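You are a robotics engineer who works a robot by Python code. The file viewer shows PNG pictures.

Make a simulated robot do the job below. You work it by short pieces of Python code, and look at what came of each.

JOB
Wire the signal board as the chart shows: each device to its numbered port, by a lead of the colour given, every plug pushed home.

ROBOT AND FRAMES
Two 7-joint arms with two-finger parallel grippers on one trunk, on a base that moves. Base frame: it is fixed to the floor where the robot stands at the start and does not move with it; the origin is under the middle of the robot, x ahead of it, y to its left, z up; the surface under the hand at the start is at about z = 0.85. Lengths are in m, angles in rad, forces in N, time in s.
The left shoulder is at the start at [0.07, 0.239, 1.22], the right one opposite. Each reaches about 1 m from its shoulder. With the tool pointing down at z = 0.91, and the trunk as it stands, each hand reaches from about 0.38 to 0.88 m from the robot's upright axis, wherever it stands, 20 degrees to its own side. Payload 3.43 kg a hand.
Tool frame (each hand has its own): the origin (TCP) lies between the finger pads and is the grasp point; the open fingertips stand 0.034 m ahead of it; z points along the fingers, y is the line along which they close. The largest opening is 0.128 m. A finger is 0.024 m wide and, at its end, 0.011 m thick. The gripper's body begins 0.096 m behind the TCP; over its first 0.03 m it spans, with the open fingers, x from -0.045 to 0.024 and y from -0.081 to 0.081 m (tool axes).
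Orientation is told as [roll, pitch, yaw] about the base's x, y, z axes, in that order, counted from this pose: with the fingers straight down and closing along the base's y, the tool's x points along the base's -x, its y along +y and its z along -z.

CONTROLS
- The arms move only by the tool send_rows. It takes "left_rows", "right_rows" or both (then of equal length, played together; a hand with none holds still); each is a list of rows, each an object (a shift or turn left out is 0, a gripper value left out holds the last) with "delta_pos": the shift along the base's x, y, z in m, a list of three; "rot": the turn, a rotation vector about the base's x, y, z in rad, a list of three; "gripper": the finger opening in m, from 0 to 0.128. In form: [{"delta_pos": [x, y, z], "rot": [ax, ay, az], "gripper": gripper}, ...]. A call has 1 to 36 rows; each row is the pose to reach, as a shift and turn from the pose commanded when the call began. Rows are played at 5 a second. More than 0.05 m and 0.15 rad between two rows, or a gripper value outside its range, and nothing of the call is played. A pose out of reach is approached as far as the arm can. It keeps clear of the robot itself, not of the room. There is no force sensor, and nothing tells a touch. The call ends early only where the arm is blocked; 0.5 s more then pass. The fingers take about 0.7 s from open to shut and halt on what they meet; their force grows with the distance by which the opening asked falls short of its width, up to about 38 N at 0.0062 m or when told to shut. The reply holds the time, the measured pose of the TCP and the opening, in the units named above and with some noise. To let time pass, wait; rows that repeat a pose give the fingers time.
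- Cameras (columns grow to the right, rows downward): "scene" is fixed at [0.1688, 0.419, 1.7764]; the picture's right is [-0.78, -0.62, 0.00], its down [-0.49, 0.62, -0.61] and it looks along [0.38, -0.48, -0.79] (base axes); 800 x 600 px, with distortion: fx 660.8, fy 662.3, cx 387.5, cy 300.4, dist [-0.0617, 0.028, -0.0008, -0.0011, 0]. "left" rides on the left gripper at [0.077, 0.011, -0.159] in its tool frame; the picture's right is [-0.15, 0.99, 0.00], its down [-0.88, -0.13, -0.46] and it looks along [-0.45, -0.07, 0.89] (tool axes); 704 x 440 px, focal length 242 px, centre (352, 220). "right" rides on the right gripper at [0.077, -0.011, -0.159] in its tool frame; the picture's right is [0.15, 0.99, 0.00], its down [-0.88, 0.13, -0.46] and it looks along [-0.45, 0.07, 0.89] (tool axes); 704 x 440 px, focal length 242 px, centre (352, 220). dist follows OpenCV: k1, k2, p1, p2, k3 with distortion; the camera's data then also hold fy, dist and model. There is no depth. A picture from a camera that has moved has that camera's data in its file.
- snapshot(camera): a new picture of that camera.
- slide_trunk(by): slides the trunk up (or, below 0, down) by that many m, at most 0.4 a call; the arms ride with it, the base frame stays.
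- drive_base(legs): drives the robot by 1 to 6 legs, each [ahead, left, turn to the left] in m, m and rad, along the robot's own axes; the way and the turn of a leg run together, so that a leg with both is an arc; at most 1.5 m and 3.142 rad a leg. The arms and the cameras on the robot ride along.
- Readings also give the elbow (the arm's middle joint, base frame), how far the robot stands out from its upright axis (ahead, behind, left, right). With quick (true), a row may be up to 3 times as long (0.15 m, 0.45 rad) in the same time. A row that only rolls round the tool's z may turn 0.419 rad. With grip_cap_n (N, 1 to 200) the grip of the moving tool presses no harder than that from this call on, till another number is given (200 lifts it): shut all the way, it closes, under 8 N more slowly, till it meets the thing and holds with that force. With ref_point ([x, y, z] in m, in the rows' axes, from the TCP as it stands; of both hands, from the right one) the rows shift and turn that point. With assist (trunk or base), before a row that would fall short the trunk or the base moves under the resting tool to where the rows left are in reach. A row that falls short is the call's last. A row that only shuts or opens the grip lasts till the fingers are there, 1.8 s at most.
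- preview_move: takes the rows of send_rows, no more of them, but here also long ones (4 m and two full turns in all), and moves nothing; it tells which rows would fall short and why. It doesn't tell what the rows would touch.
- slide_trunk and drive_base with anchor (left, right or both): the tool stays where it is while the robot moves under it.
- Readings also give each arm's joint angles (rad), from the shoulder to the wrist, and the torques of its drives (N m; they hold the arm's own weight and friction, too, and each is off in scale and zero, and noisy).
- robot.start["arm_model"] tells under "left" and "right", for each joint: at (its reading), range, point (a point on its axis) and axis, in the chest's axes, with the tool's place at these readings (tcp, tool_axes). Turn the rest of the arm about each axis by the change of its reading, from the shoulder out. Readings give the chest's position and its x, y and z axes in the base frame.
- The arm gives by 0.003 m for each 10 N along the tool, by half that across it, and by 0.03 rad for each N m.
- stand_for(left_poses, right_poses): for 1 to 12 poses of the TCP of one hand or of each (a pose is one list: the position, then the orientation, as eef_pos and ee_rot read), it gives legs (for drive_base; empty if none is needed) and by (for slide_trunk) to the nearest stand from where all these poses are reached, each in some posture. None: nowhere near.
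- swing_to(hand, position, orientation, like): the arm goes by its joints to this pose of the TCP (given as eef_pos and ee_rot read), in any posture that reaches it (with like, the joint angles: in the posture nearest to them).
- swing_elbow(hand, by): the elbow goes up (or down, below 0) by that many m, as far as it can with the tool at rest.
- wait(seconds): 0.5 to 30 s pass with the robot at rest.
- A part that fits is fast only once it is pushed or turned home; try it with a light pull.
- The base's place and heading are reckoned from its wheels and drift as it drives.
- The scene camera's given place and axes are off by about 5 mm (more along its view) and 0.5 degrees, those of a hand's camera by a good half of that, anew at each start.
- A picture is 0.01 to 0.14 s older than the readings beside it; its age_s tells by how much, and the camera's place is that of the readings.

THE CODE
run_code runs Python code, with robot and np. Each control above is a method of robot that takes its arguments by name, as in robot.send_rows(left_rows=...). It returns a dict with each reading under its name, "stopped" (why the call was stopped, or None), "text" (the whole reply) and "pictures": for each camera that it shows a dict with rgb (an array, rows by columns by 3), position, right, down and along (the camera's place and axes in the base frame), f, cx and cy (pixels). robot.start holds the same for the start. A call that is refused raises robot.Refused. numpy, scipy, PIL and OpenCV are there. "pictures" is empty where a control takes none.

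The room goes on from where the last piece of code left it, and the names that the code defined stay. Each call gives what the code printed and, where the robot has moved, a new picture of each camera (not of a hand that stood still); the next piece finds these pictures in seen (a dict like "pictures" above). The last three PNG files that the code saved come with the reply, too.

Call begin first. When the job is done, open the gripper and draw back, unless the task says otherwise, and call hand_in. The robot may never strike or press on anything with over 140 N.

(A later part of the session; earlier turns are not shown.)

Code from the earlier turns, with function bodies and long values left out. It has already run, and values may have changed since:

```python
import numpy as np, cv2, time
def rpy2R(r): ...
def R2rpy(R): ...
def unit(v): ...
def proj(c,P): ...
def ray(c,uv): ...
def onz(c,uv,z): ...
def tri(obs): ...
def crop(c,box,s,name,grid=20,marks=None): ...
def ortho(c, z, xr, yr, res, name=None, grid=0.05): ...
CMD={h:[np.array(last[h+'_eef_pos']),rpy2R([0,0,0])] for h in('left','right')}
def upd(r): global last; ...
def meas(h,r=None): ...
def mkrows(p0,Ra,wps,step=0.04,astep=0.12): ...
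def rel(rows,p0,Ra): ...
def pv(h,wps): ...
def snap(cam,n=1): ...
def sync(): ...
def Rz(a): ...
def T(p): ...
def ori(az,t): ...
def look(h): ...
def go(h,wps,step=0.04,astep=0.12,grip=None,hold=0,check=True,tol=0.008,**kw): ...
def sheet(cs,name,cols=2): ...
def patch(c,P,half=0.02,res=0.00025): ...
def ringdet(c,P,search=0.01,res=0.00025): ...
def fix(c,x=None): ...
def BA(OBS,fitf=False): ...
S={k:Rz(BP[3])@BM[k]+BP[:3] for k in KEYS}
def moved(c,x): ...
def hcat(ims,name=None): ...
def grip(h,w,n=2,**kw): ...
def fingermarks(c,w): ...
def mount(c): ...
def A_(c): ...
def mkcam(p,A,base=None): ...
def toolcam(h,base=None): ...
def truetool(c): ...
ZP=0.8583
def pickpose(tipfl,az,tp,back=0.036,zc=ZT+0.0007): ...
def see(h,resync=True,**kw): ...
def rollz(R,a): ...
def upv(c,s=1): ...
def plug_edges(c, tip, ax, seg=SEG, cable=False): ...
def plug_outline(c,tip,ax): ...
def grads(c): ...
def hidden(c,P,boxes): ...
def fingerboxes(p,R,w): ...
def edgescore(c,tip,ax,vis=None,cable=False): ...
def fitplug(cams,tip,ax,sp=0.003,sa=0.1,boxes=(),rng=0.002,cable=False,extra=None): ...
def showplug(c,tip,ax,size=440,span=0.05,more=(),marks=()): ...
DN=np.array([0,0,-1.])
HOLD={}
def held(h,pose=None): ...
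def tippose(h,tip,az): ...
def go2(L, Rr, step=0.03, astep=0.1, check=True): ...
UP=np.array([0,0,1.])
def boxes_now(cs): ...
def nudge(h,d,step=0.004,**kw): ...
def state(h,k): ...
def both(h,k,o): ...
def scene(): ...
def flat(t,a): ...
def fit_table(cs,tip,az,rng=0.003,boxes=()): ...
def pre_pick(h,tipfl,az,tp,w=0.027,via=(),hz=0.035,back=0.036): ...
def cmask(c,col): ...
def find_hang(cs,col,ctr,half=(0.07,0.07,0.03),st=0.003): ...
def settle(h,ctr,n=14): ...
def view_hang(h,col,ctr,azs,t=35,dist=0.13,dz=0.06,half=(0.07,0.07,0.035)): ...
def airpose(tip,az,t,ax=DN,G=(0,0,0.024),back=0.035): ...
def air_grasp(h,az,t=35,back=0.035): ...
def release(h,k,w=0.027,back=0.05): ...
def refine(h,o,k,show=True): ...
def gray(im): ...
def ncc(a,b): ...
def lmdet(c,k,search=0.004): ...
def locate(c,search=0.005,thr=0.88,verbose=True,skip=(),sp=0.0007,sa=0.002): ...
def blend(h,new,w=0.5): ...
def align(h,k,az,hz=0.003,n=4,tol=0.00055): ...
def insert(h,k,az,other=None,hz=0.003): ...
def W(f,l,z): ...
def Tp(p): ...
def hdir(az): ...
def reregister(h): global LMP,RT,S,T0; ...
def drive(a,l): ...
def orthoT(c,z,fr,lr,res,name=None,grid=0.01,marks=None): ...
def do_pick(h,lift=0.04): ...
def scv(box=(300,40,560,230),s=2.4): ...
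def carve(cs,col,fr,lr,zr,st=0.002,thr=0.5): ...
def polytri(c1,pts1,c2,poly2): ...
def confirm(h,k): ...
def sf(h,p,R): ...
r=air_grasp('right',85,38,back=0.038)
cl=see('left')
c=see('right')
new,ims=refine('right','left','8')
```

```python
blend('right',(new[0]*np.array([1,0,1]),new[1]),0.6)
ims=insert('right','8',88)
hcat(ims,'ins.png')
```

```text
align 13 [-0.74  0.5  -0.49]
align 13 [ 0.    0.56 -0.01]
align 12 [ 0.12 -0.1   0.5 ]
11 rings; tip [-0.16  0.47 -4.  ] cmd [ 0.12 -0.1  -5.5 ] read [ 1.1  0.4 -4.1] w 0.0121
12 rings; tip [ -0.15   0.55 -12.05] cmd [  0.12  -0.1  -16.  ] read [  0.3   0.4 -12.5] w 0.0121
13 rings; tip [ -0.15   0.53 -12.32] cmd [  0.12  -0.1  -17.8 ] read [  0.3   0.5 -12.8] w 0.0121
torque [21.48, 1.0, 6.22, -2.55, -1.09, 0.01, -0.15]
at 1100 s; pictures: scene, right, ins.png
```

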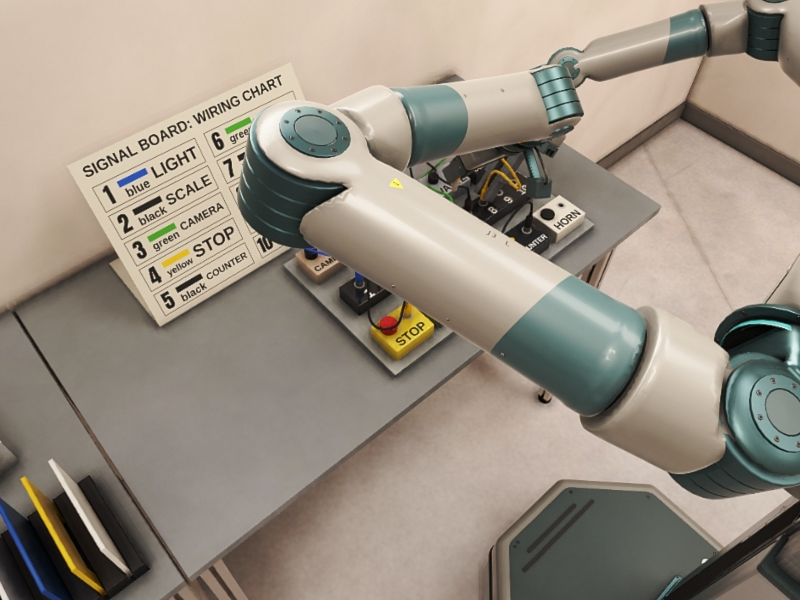

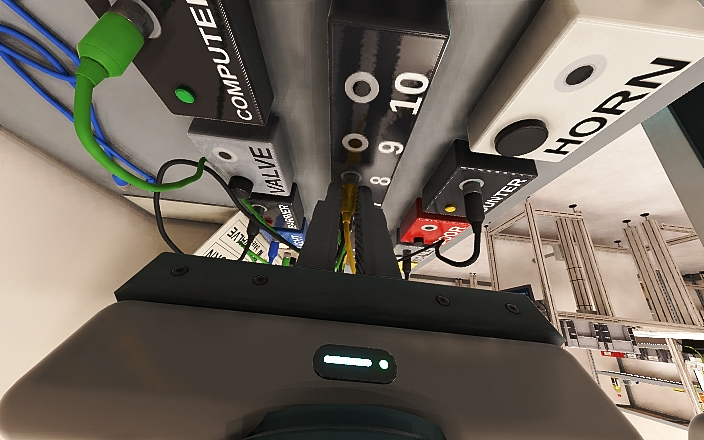

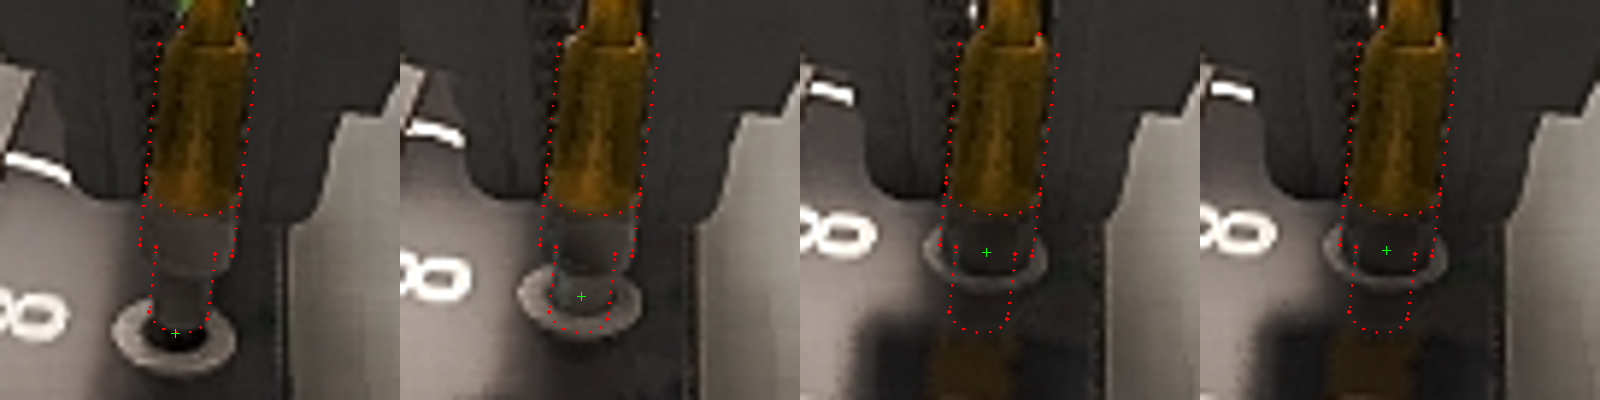

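```python
r=confirm('right','8')
print(type(r))
```

```text
12 rings; tip [ -0.11   0.56 -12.35] cmd [  0.12  -0.1  -19.3 ] read [  0.3   0.5 -12.9] w 0.0121
<class 'NoneType'>
at 1102 s; pictures: scene
```

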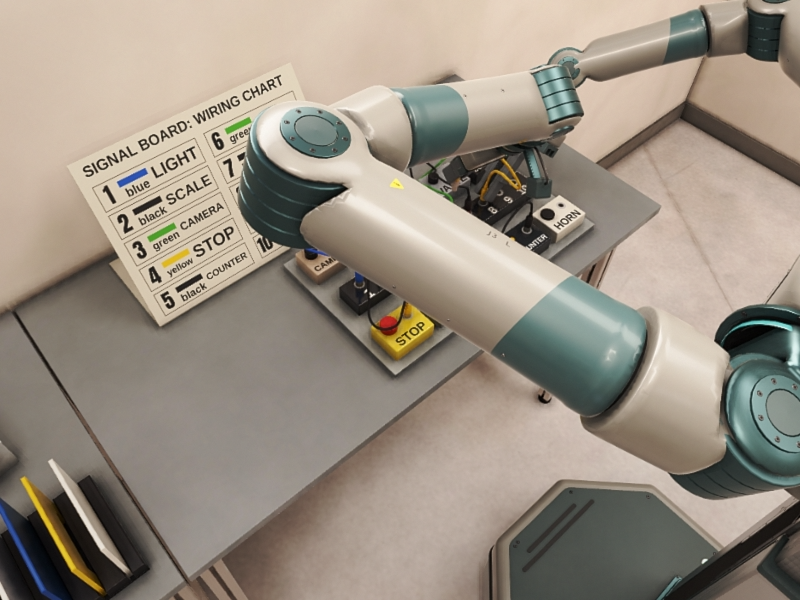

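```python
release('right','8')
go('right',[(W(0.654,-0.42,1.03),ori(88,42)),(W(0.59,-0.45,1.05),ori(92,42))],step=0.025)
grip('right',0.08)
cl=see('left'); c=see('right'); hcat([upv(cl,2)],'v.png'); hcat([upv(c,2)],'v2.png')
```

```text
8 seated depth [  0.04  -0.02 -12.02]
left 11 marks dx [-1.7  0.4 -1.  -0.1 -0.5 -0. ] res med 0.33 max 1.07
right 16 marks dx [ 2.9  0.8 -0.8 -0.5  0.4  0.4] res med 1.00 max 1.34
at 1109 s; pictures: scene, right, v.png, v2.png
```

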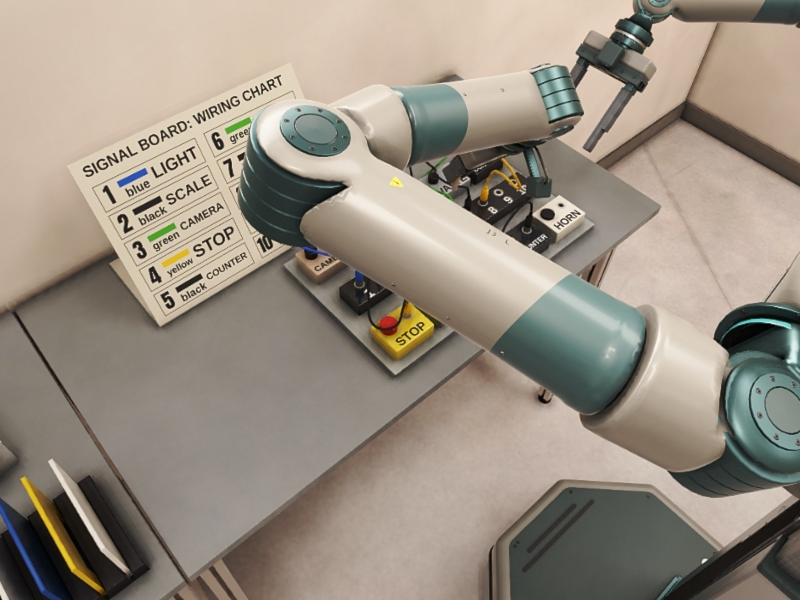

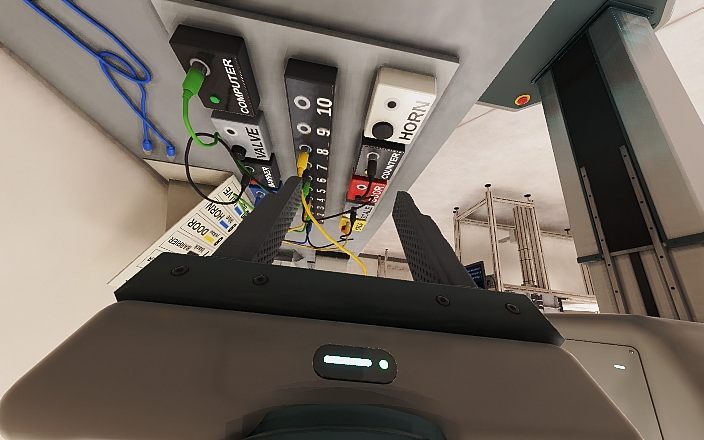

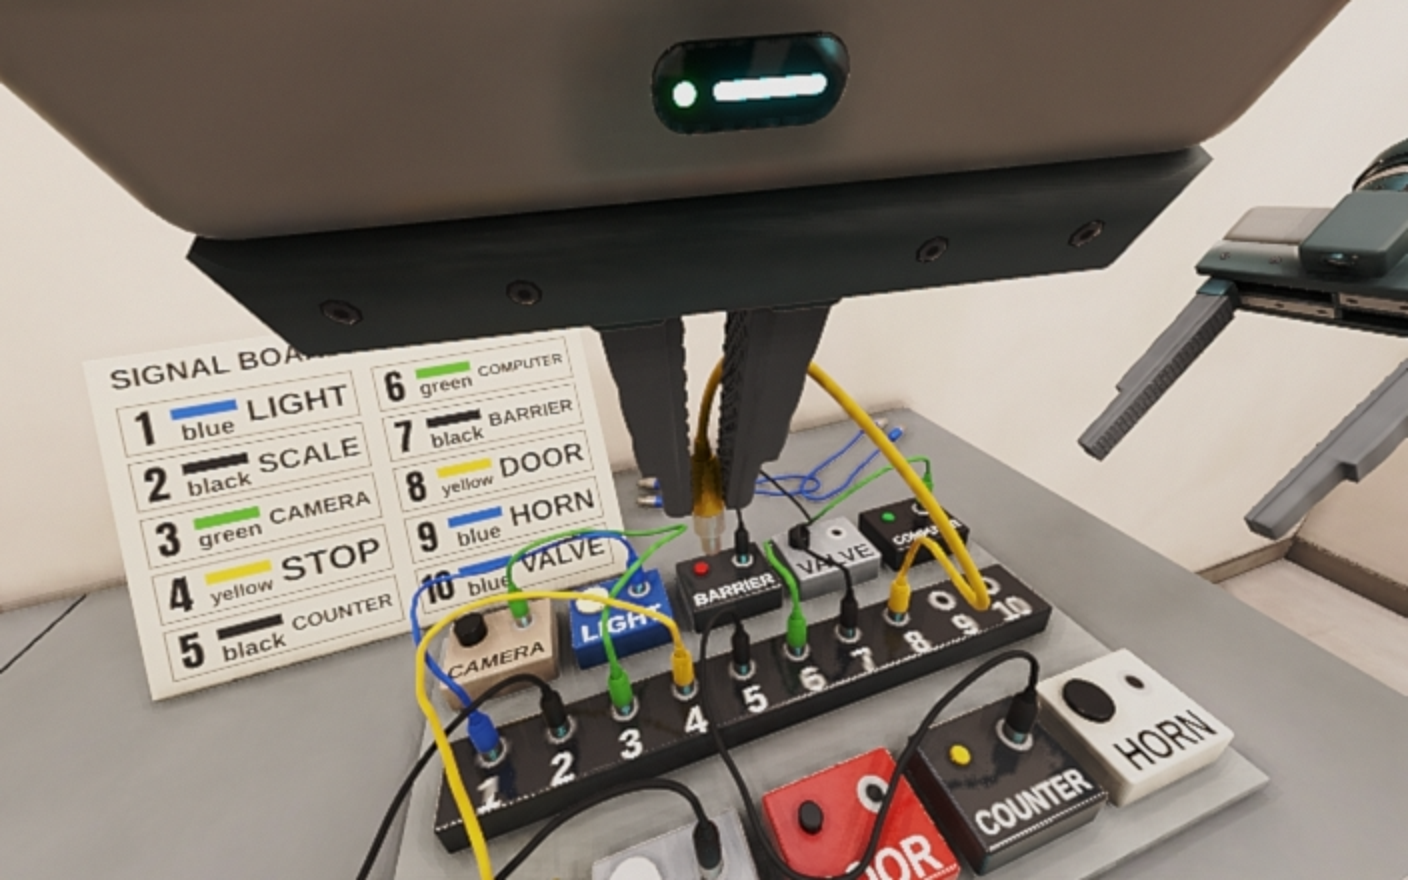

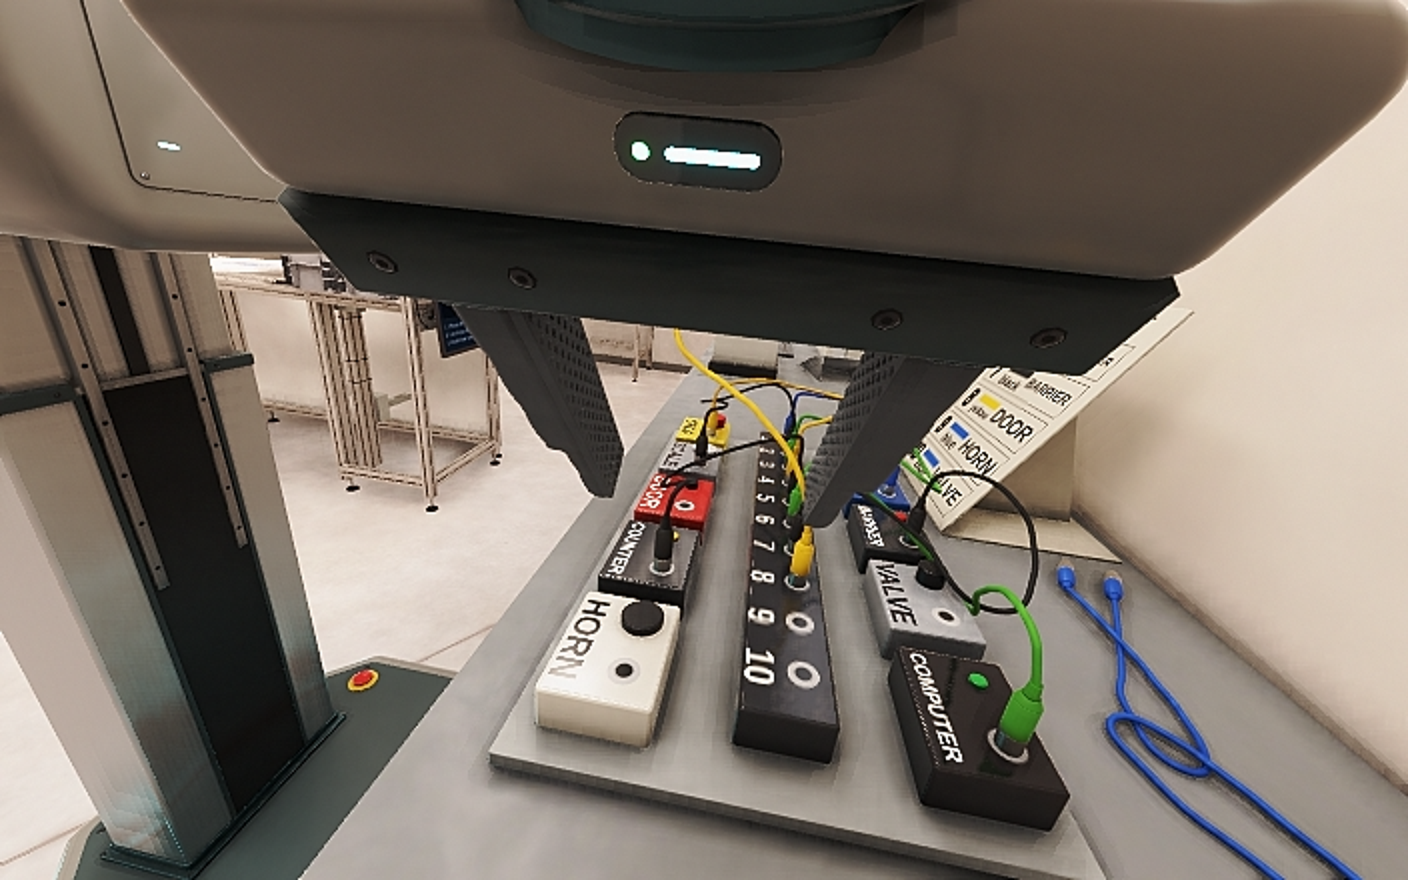

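```python
go('left',[tippose('left',W(0.57,-0.19,1.02),-5),tippose('left',W(0.565,-0.213,0.955),0)],step=0.015)
go('right',[(W(0.575,-0.42,1.02),ori(92,45))],step=0.025)
cl=see('left'); c=see('right'); hcat([upv(cl,2)],'v.png'); hcat([upv(c,2)],'v2.png')
```

```text
left 21 marks dx [ 0.1  0.2 -1.2  0.6 -0.3  0.9] res med 0.38 max 1.91
right 19 marks dx [ 1.6  0.3  0.7 -0.4  0.1  0.2] res med 0.95 max 1.95
at 1114 s; pictures: scene, right, left, v.png, v2.png
```

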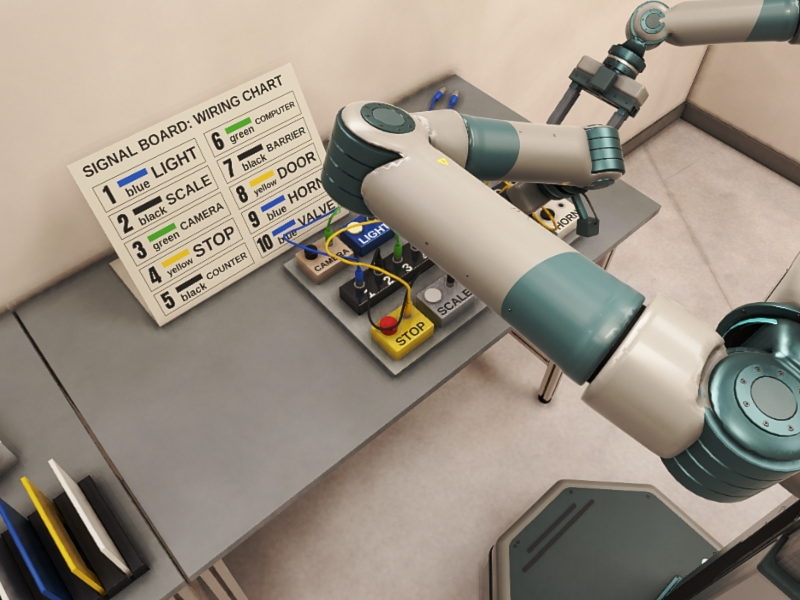

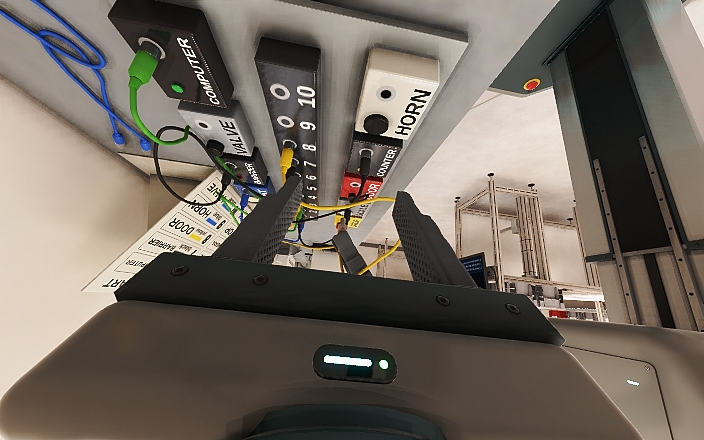

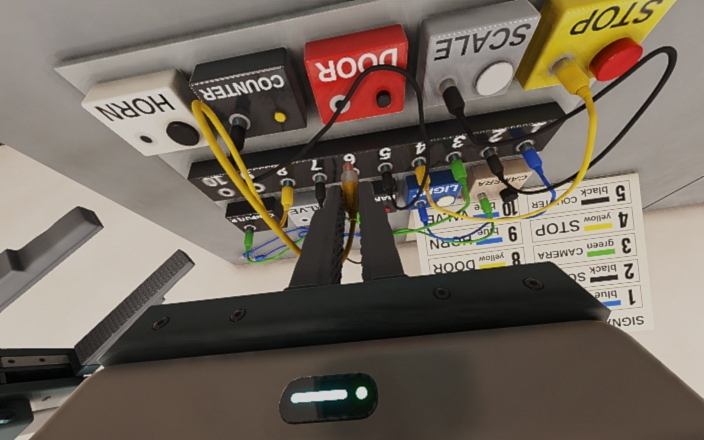

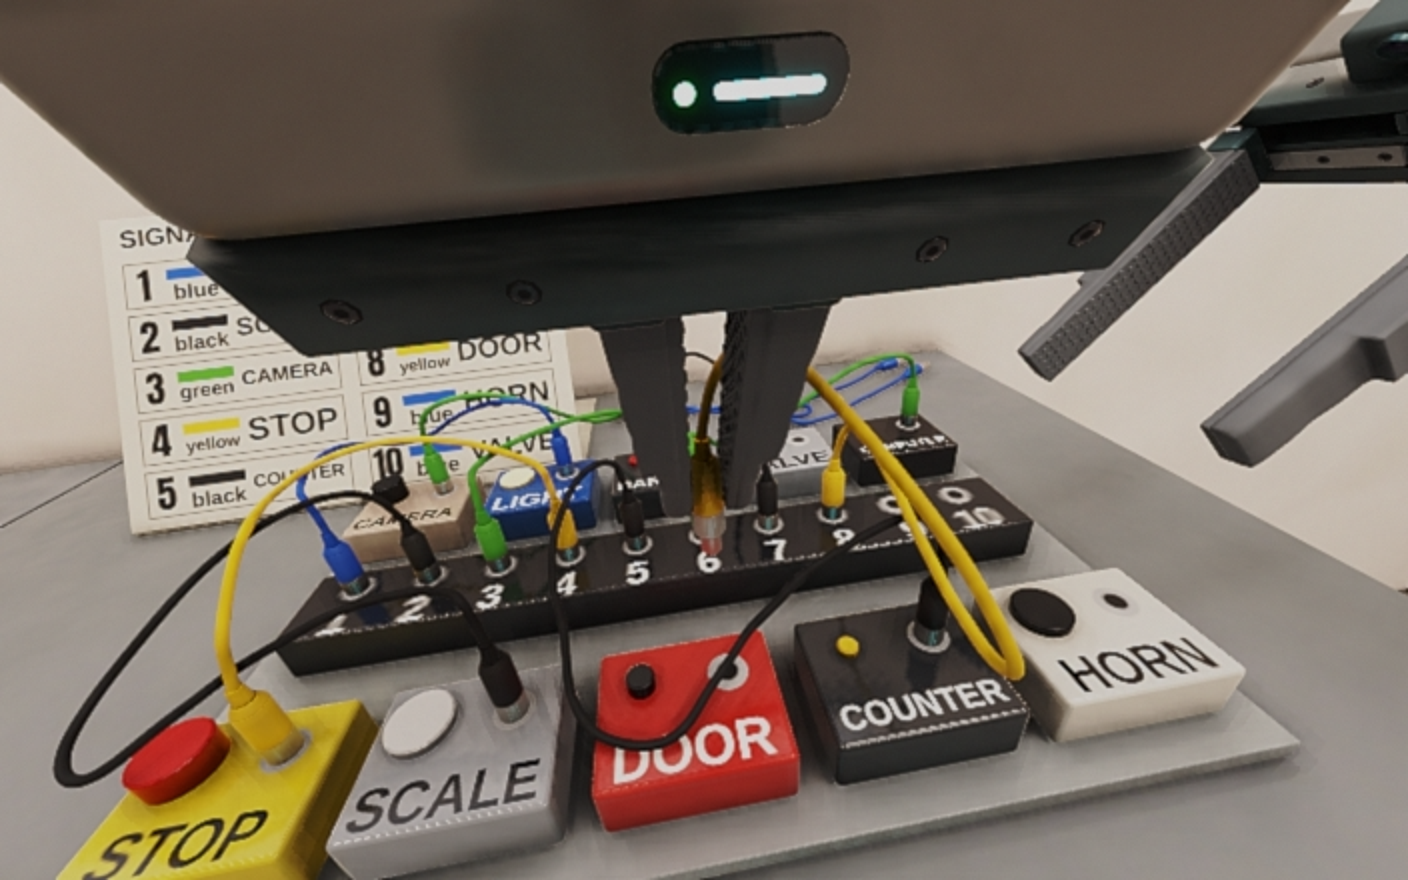

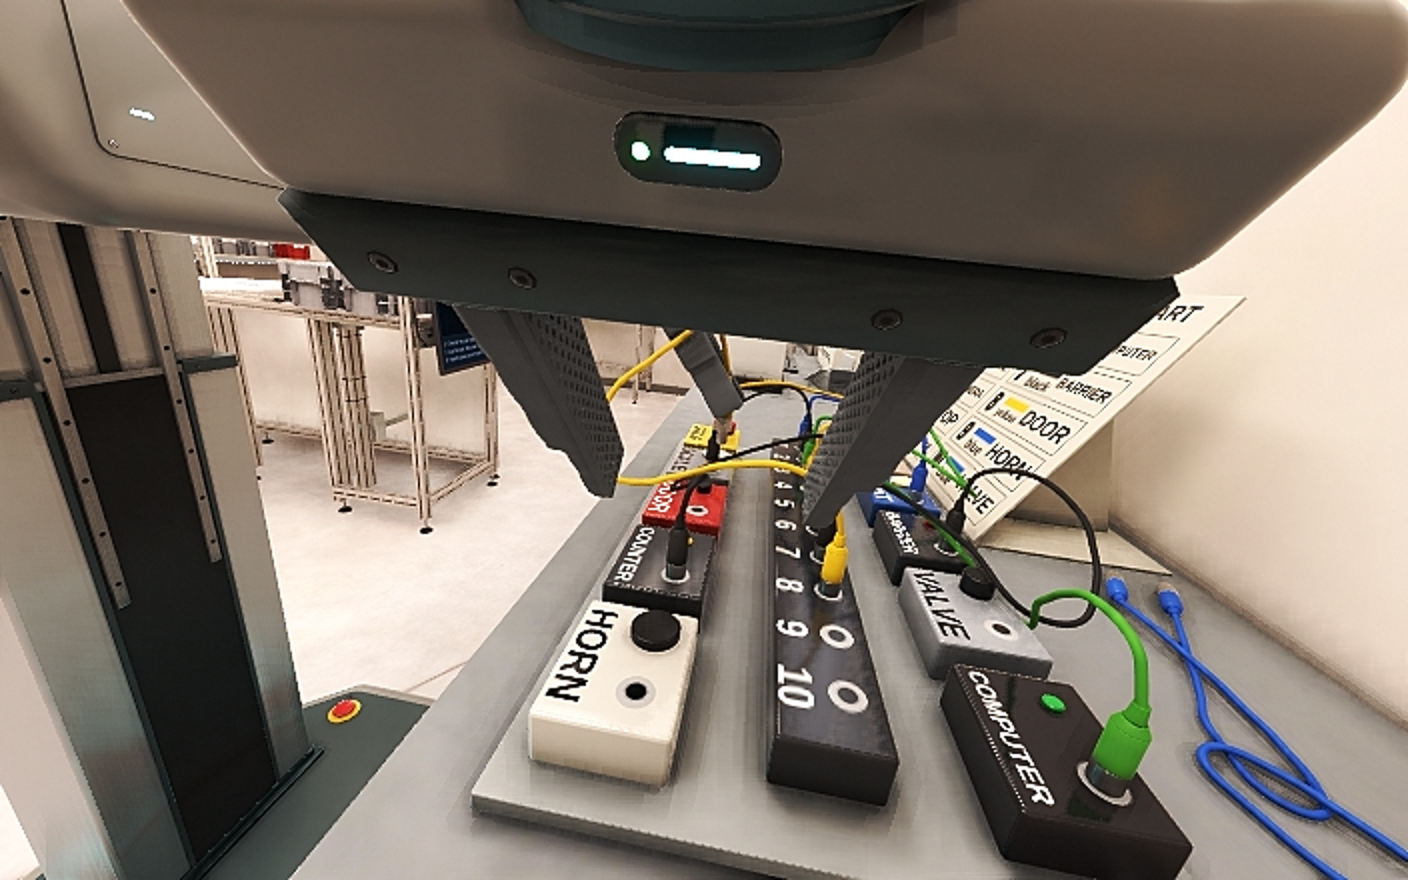

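```python
go('left',[tippose('left',W(0.558,-0.213,0.925),0),tippose('left',S['DOOR']+UP*0.018,0)],step=0.01)
new,ims=refine('left','right','DOOR')
print(new,HOLD['left'])
hcat(ims if isinstance(ims,list) else [ims],'v.png')
```

```text
refine [-0.6371  0.0973  1.1517] [ 0.0115 -0.01   -0.9999] rings 20 19 hold (array([0.0211, 0.0001, 0.0547]), array([ 0.557 , -0.    ,  0.8305]))
(array([0.0211, 0.0001, 0.0547]), array([ 0.557 , -0.    ,  0.8305])) (array([ 0.0212, -0.    ,  0.056 ]), array([ 0.5687, -0.    ,  0.8225]))
at 1116 s; pictures: scene, left, v.png
```

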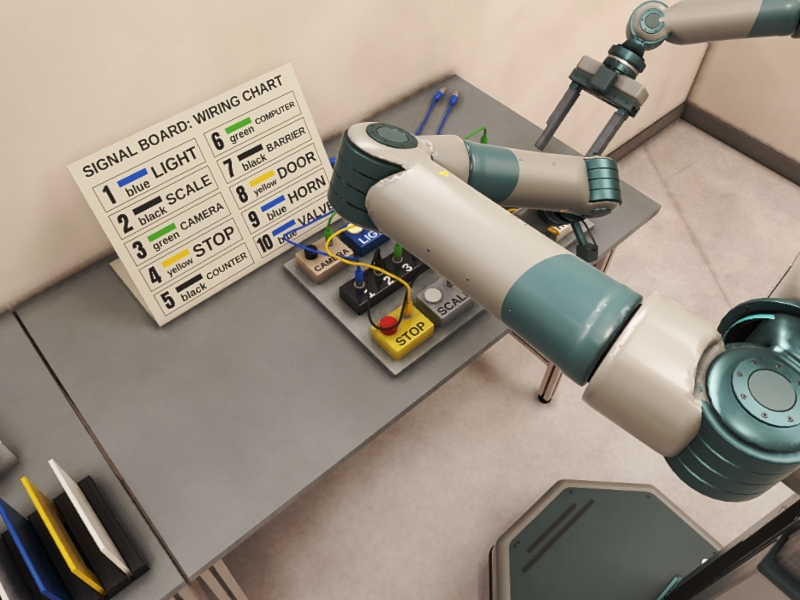

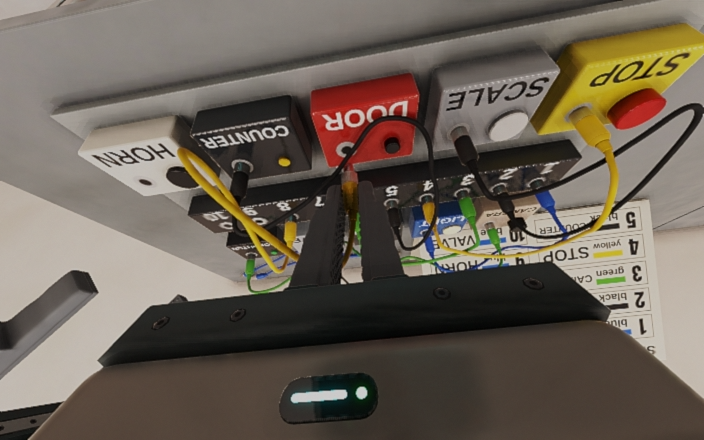

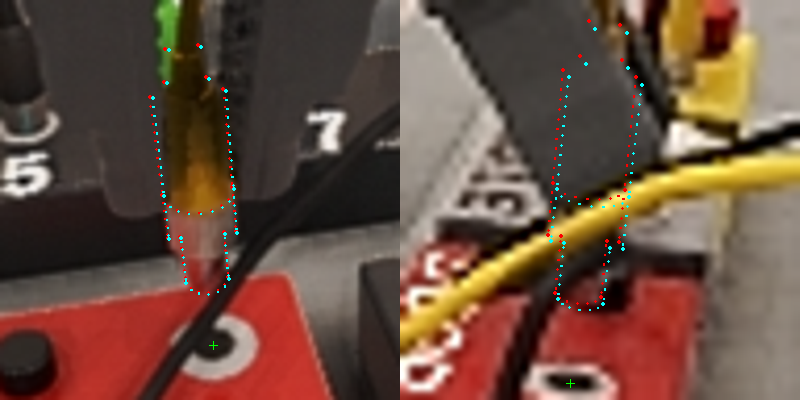

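```python
blend('left',(new[0]*np.array([1,0,1]),new[1]),0.4)
ims=insert('left','DOOR',0)
hcat(ims,'ins.png')
```

```text
align 17 [ 0.01 -0.3  -0.26]
18 rings; tip [ 0.17 -0.08 -5.03] cmd [ 0.01 -0.3  -5.5 ] read [-0.7  0.4 -5.3] w 0.0123
17 rings; tip [  0.26  -0.14 -11.71] cmd [  0.01  -0.3  -16.  ] read [ -0.8   0.4 -11.7] w 0.0123
17 rings; tip [  0.29  -0.13 -11.72] cmd [  0.01  -0.3  -17.8 ] read [ -0.7   0.3 -11.7] w 0.0123
torque [17.19, -0.14, 5.02, 1.01, 0.71, -1.65, 0.04]
at 1122 s; pictures: scene, left, ins.png
```

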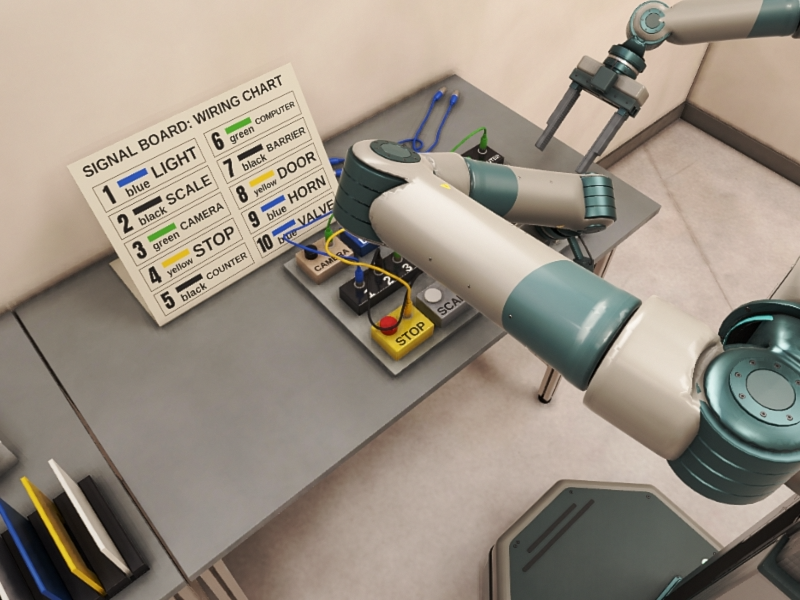

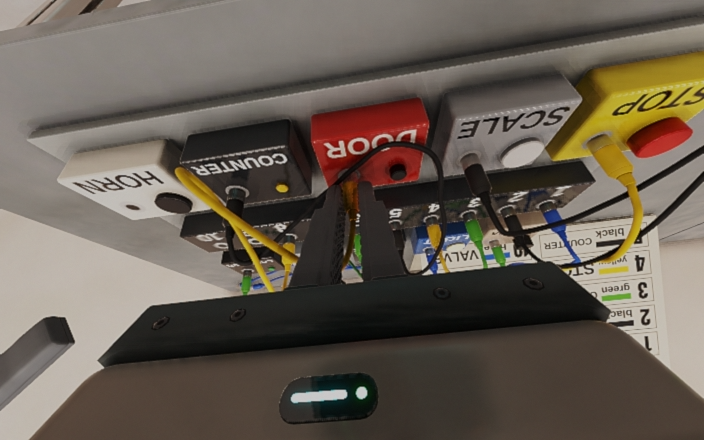

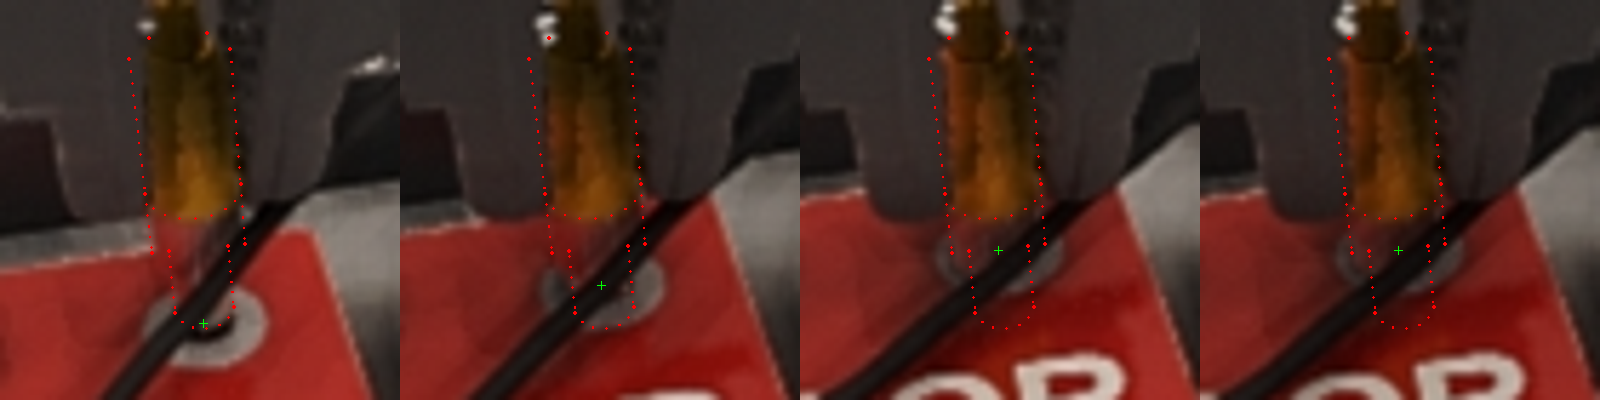

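```python
release('left','DOOR')
cl=see('left'); c=see('right')
hcat([showplug(cl,S['DOOR']+DN*0.012,DN),showplug(c,S['DOOR']+DN*0.012,DN),showplug(c,S['8']+DN*0.012,DN)],'v.png')
hcat([upv(cl,1),upv(c,1)],'v2.png')
```

```text
DOOR seated depth [ -0.02  -0.19 -10.63]
left 16 marks dx [-2.2 -0.3 -1.3  0.7  0.3  0.3] res med 0.55 max 1.24
right 18 marks dx [ 2.7  0.7 -0.6 -0.9 -0.3  0.2] res med 0.98 max 2.54
at 1127 s; pictures: scene, left, v.png, v2.png
```

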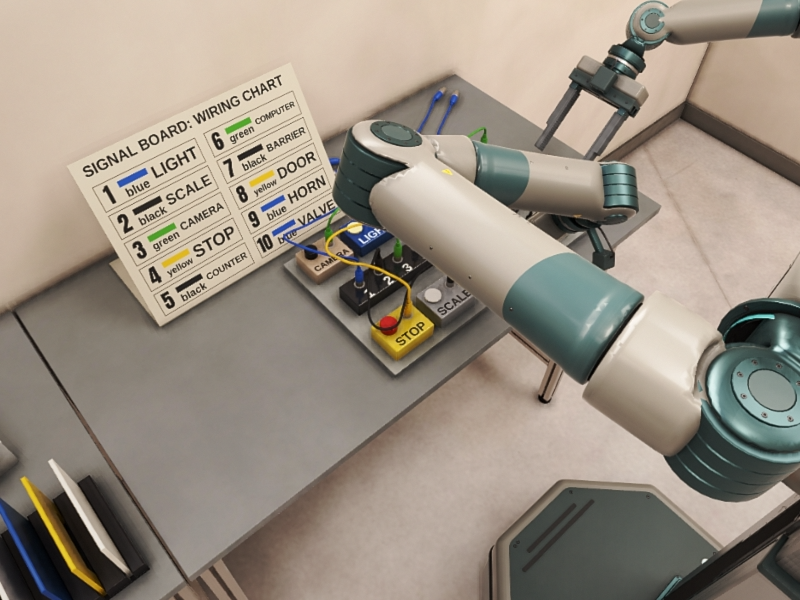

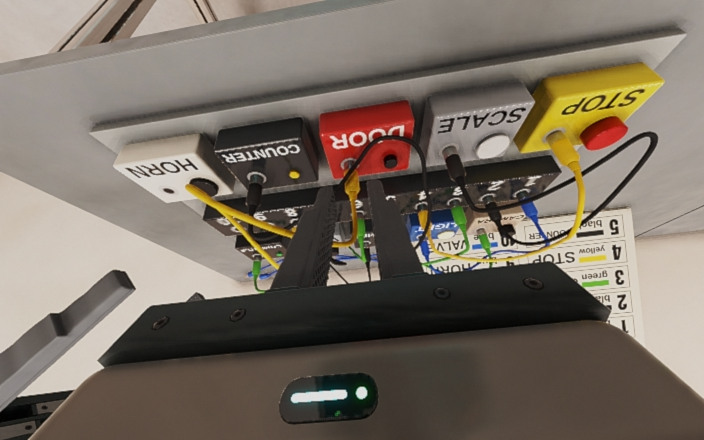

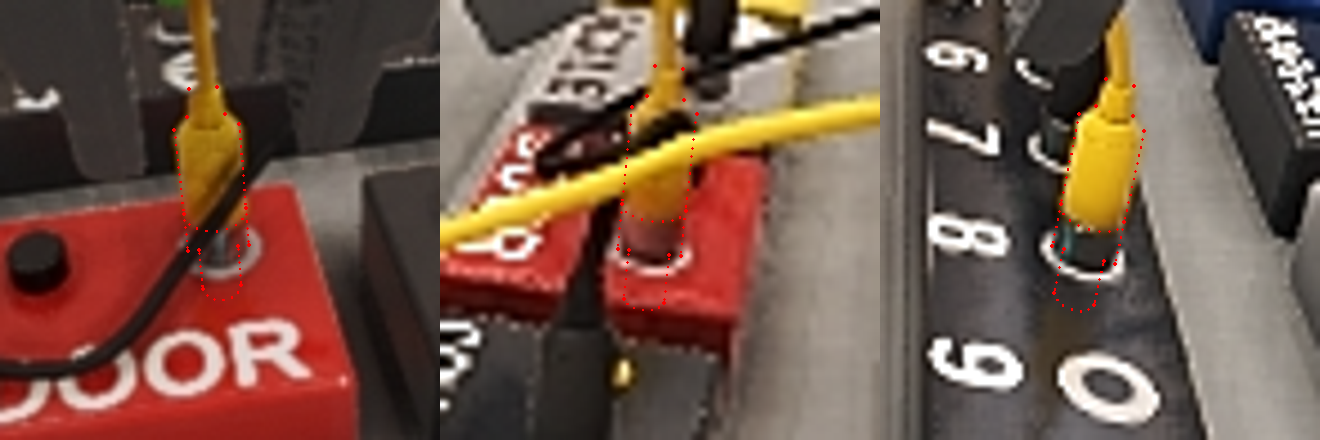

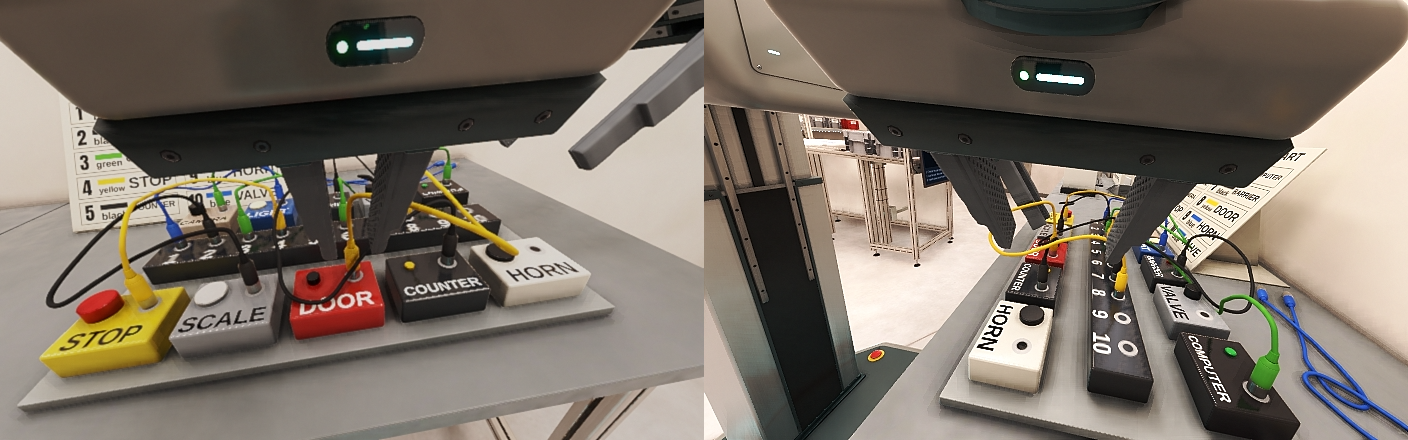

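```python
p,R=CMD['left']
go('left',[(p-R[:,2]*0.04+hdir(0)*-0.01,R)],step=0.012)
cl=see('left'); a=upv(cl,1)
p,R=CMD['left']
go('left',[(p-R[:,2]*0.05,R)],step=0.012)
cl=see('left'); c=see('right')
hcat([a,upv(cl,1)],'v2.png')
hcat([showplug(cl,S['DOOR']+DN*0.012,DN),showplug(c,S['DOOR']+DN*0.012,DN)],'v.png')
```

```text
left 15 marks dx [-2.4 -0.7 -1.2  1.5  0.   0.2] res med 0.53 max 1.62
left 12 marks dx [-0.5 -0.4 -0.9 -0.3  0.3  0.6] res med 0.35 max 1.43
right 18 marks dx [ 2.6  0.7 -0.6 -1.  -0.2  0.2] res med 0.98 max 2.05
at 1131 s; pictures: scene, left, v2.png, v.png
```

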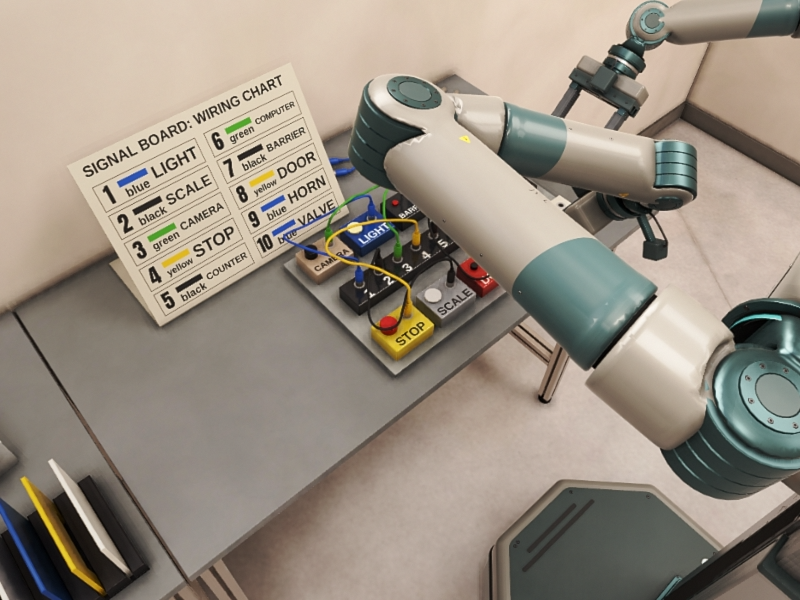

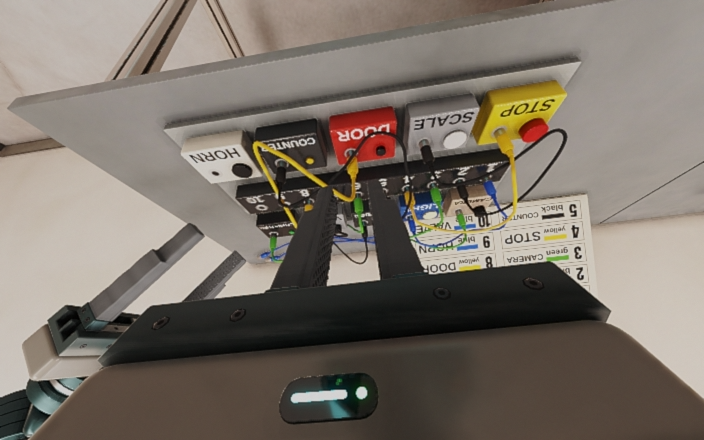

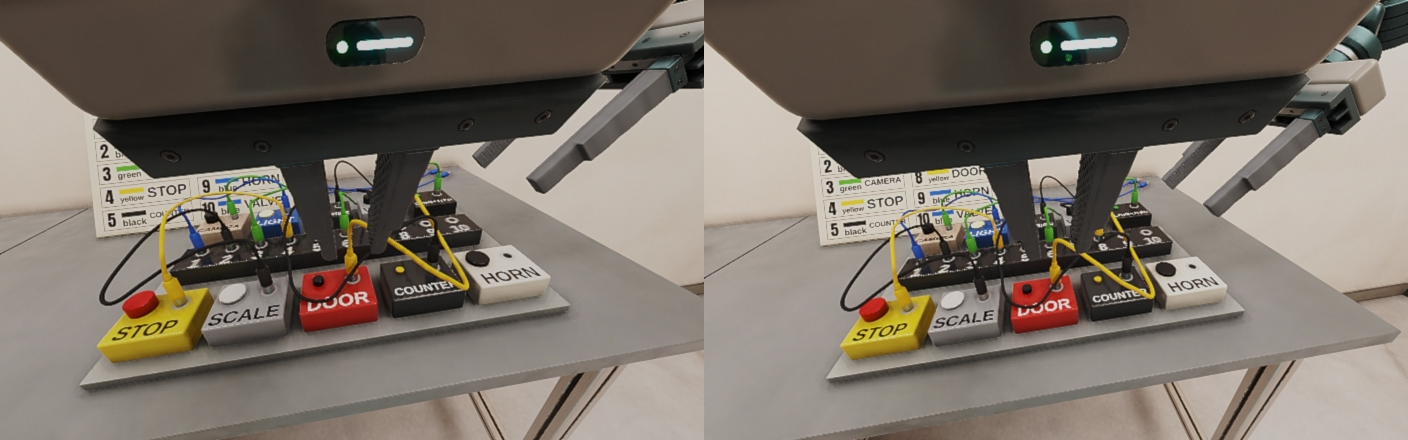

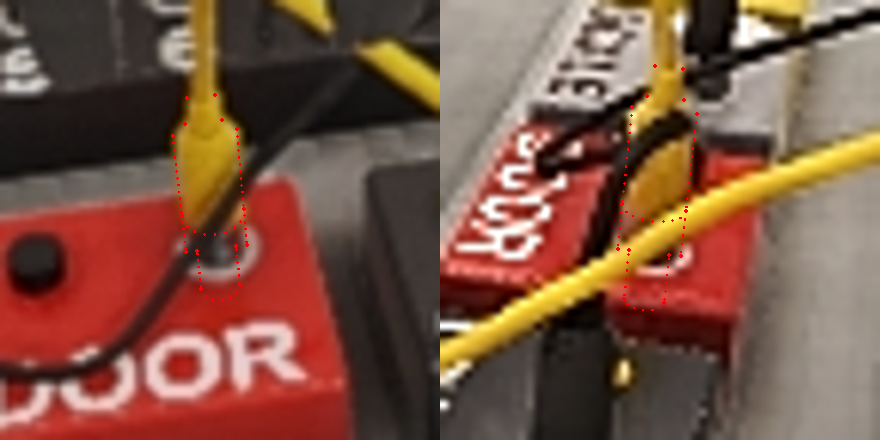

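```python
p,R=CMD['left']
go('left',[(p+UP*0.08,R),(W(0.54,-0.05,1.2),ori(0,30)),(W(0.50,0.30,1.2),ori(0,20))])
go('right',[(W(0.66,-0.47,1.13),ori(70,30)),(W(0.80,-0.42,1.12),ori(0,25))])
grip('right',0.128)
c=see('right'); cs=scene()
orthoT(c,ZP,(0.78,1.06),(-0.63,-0.08),0.0004,'o.png',0.02)
hcat([scv((300,60,520,220),5)],'v.png')
```

```text
right 6 marks dx [-0.4 -0.6 -2.4  0.1 -0.2  0.1] res med 0.45 max 1.08
at 1142 s; pictures: scene, right, left, o.png, v.png
```

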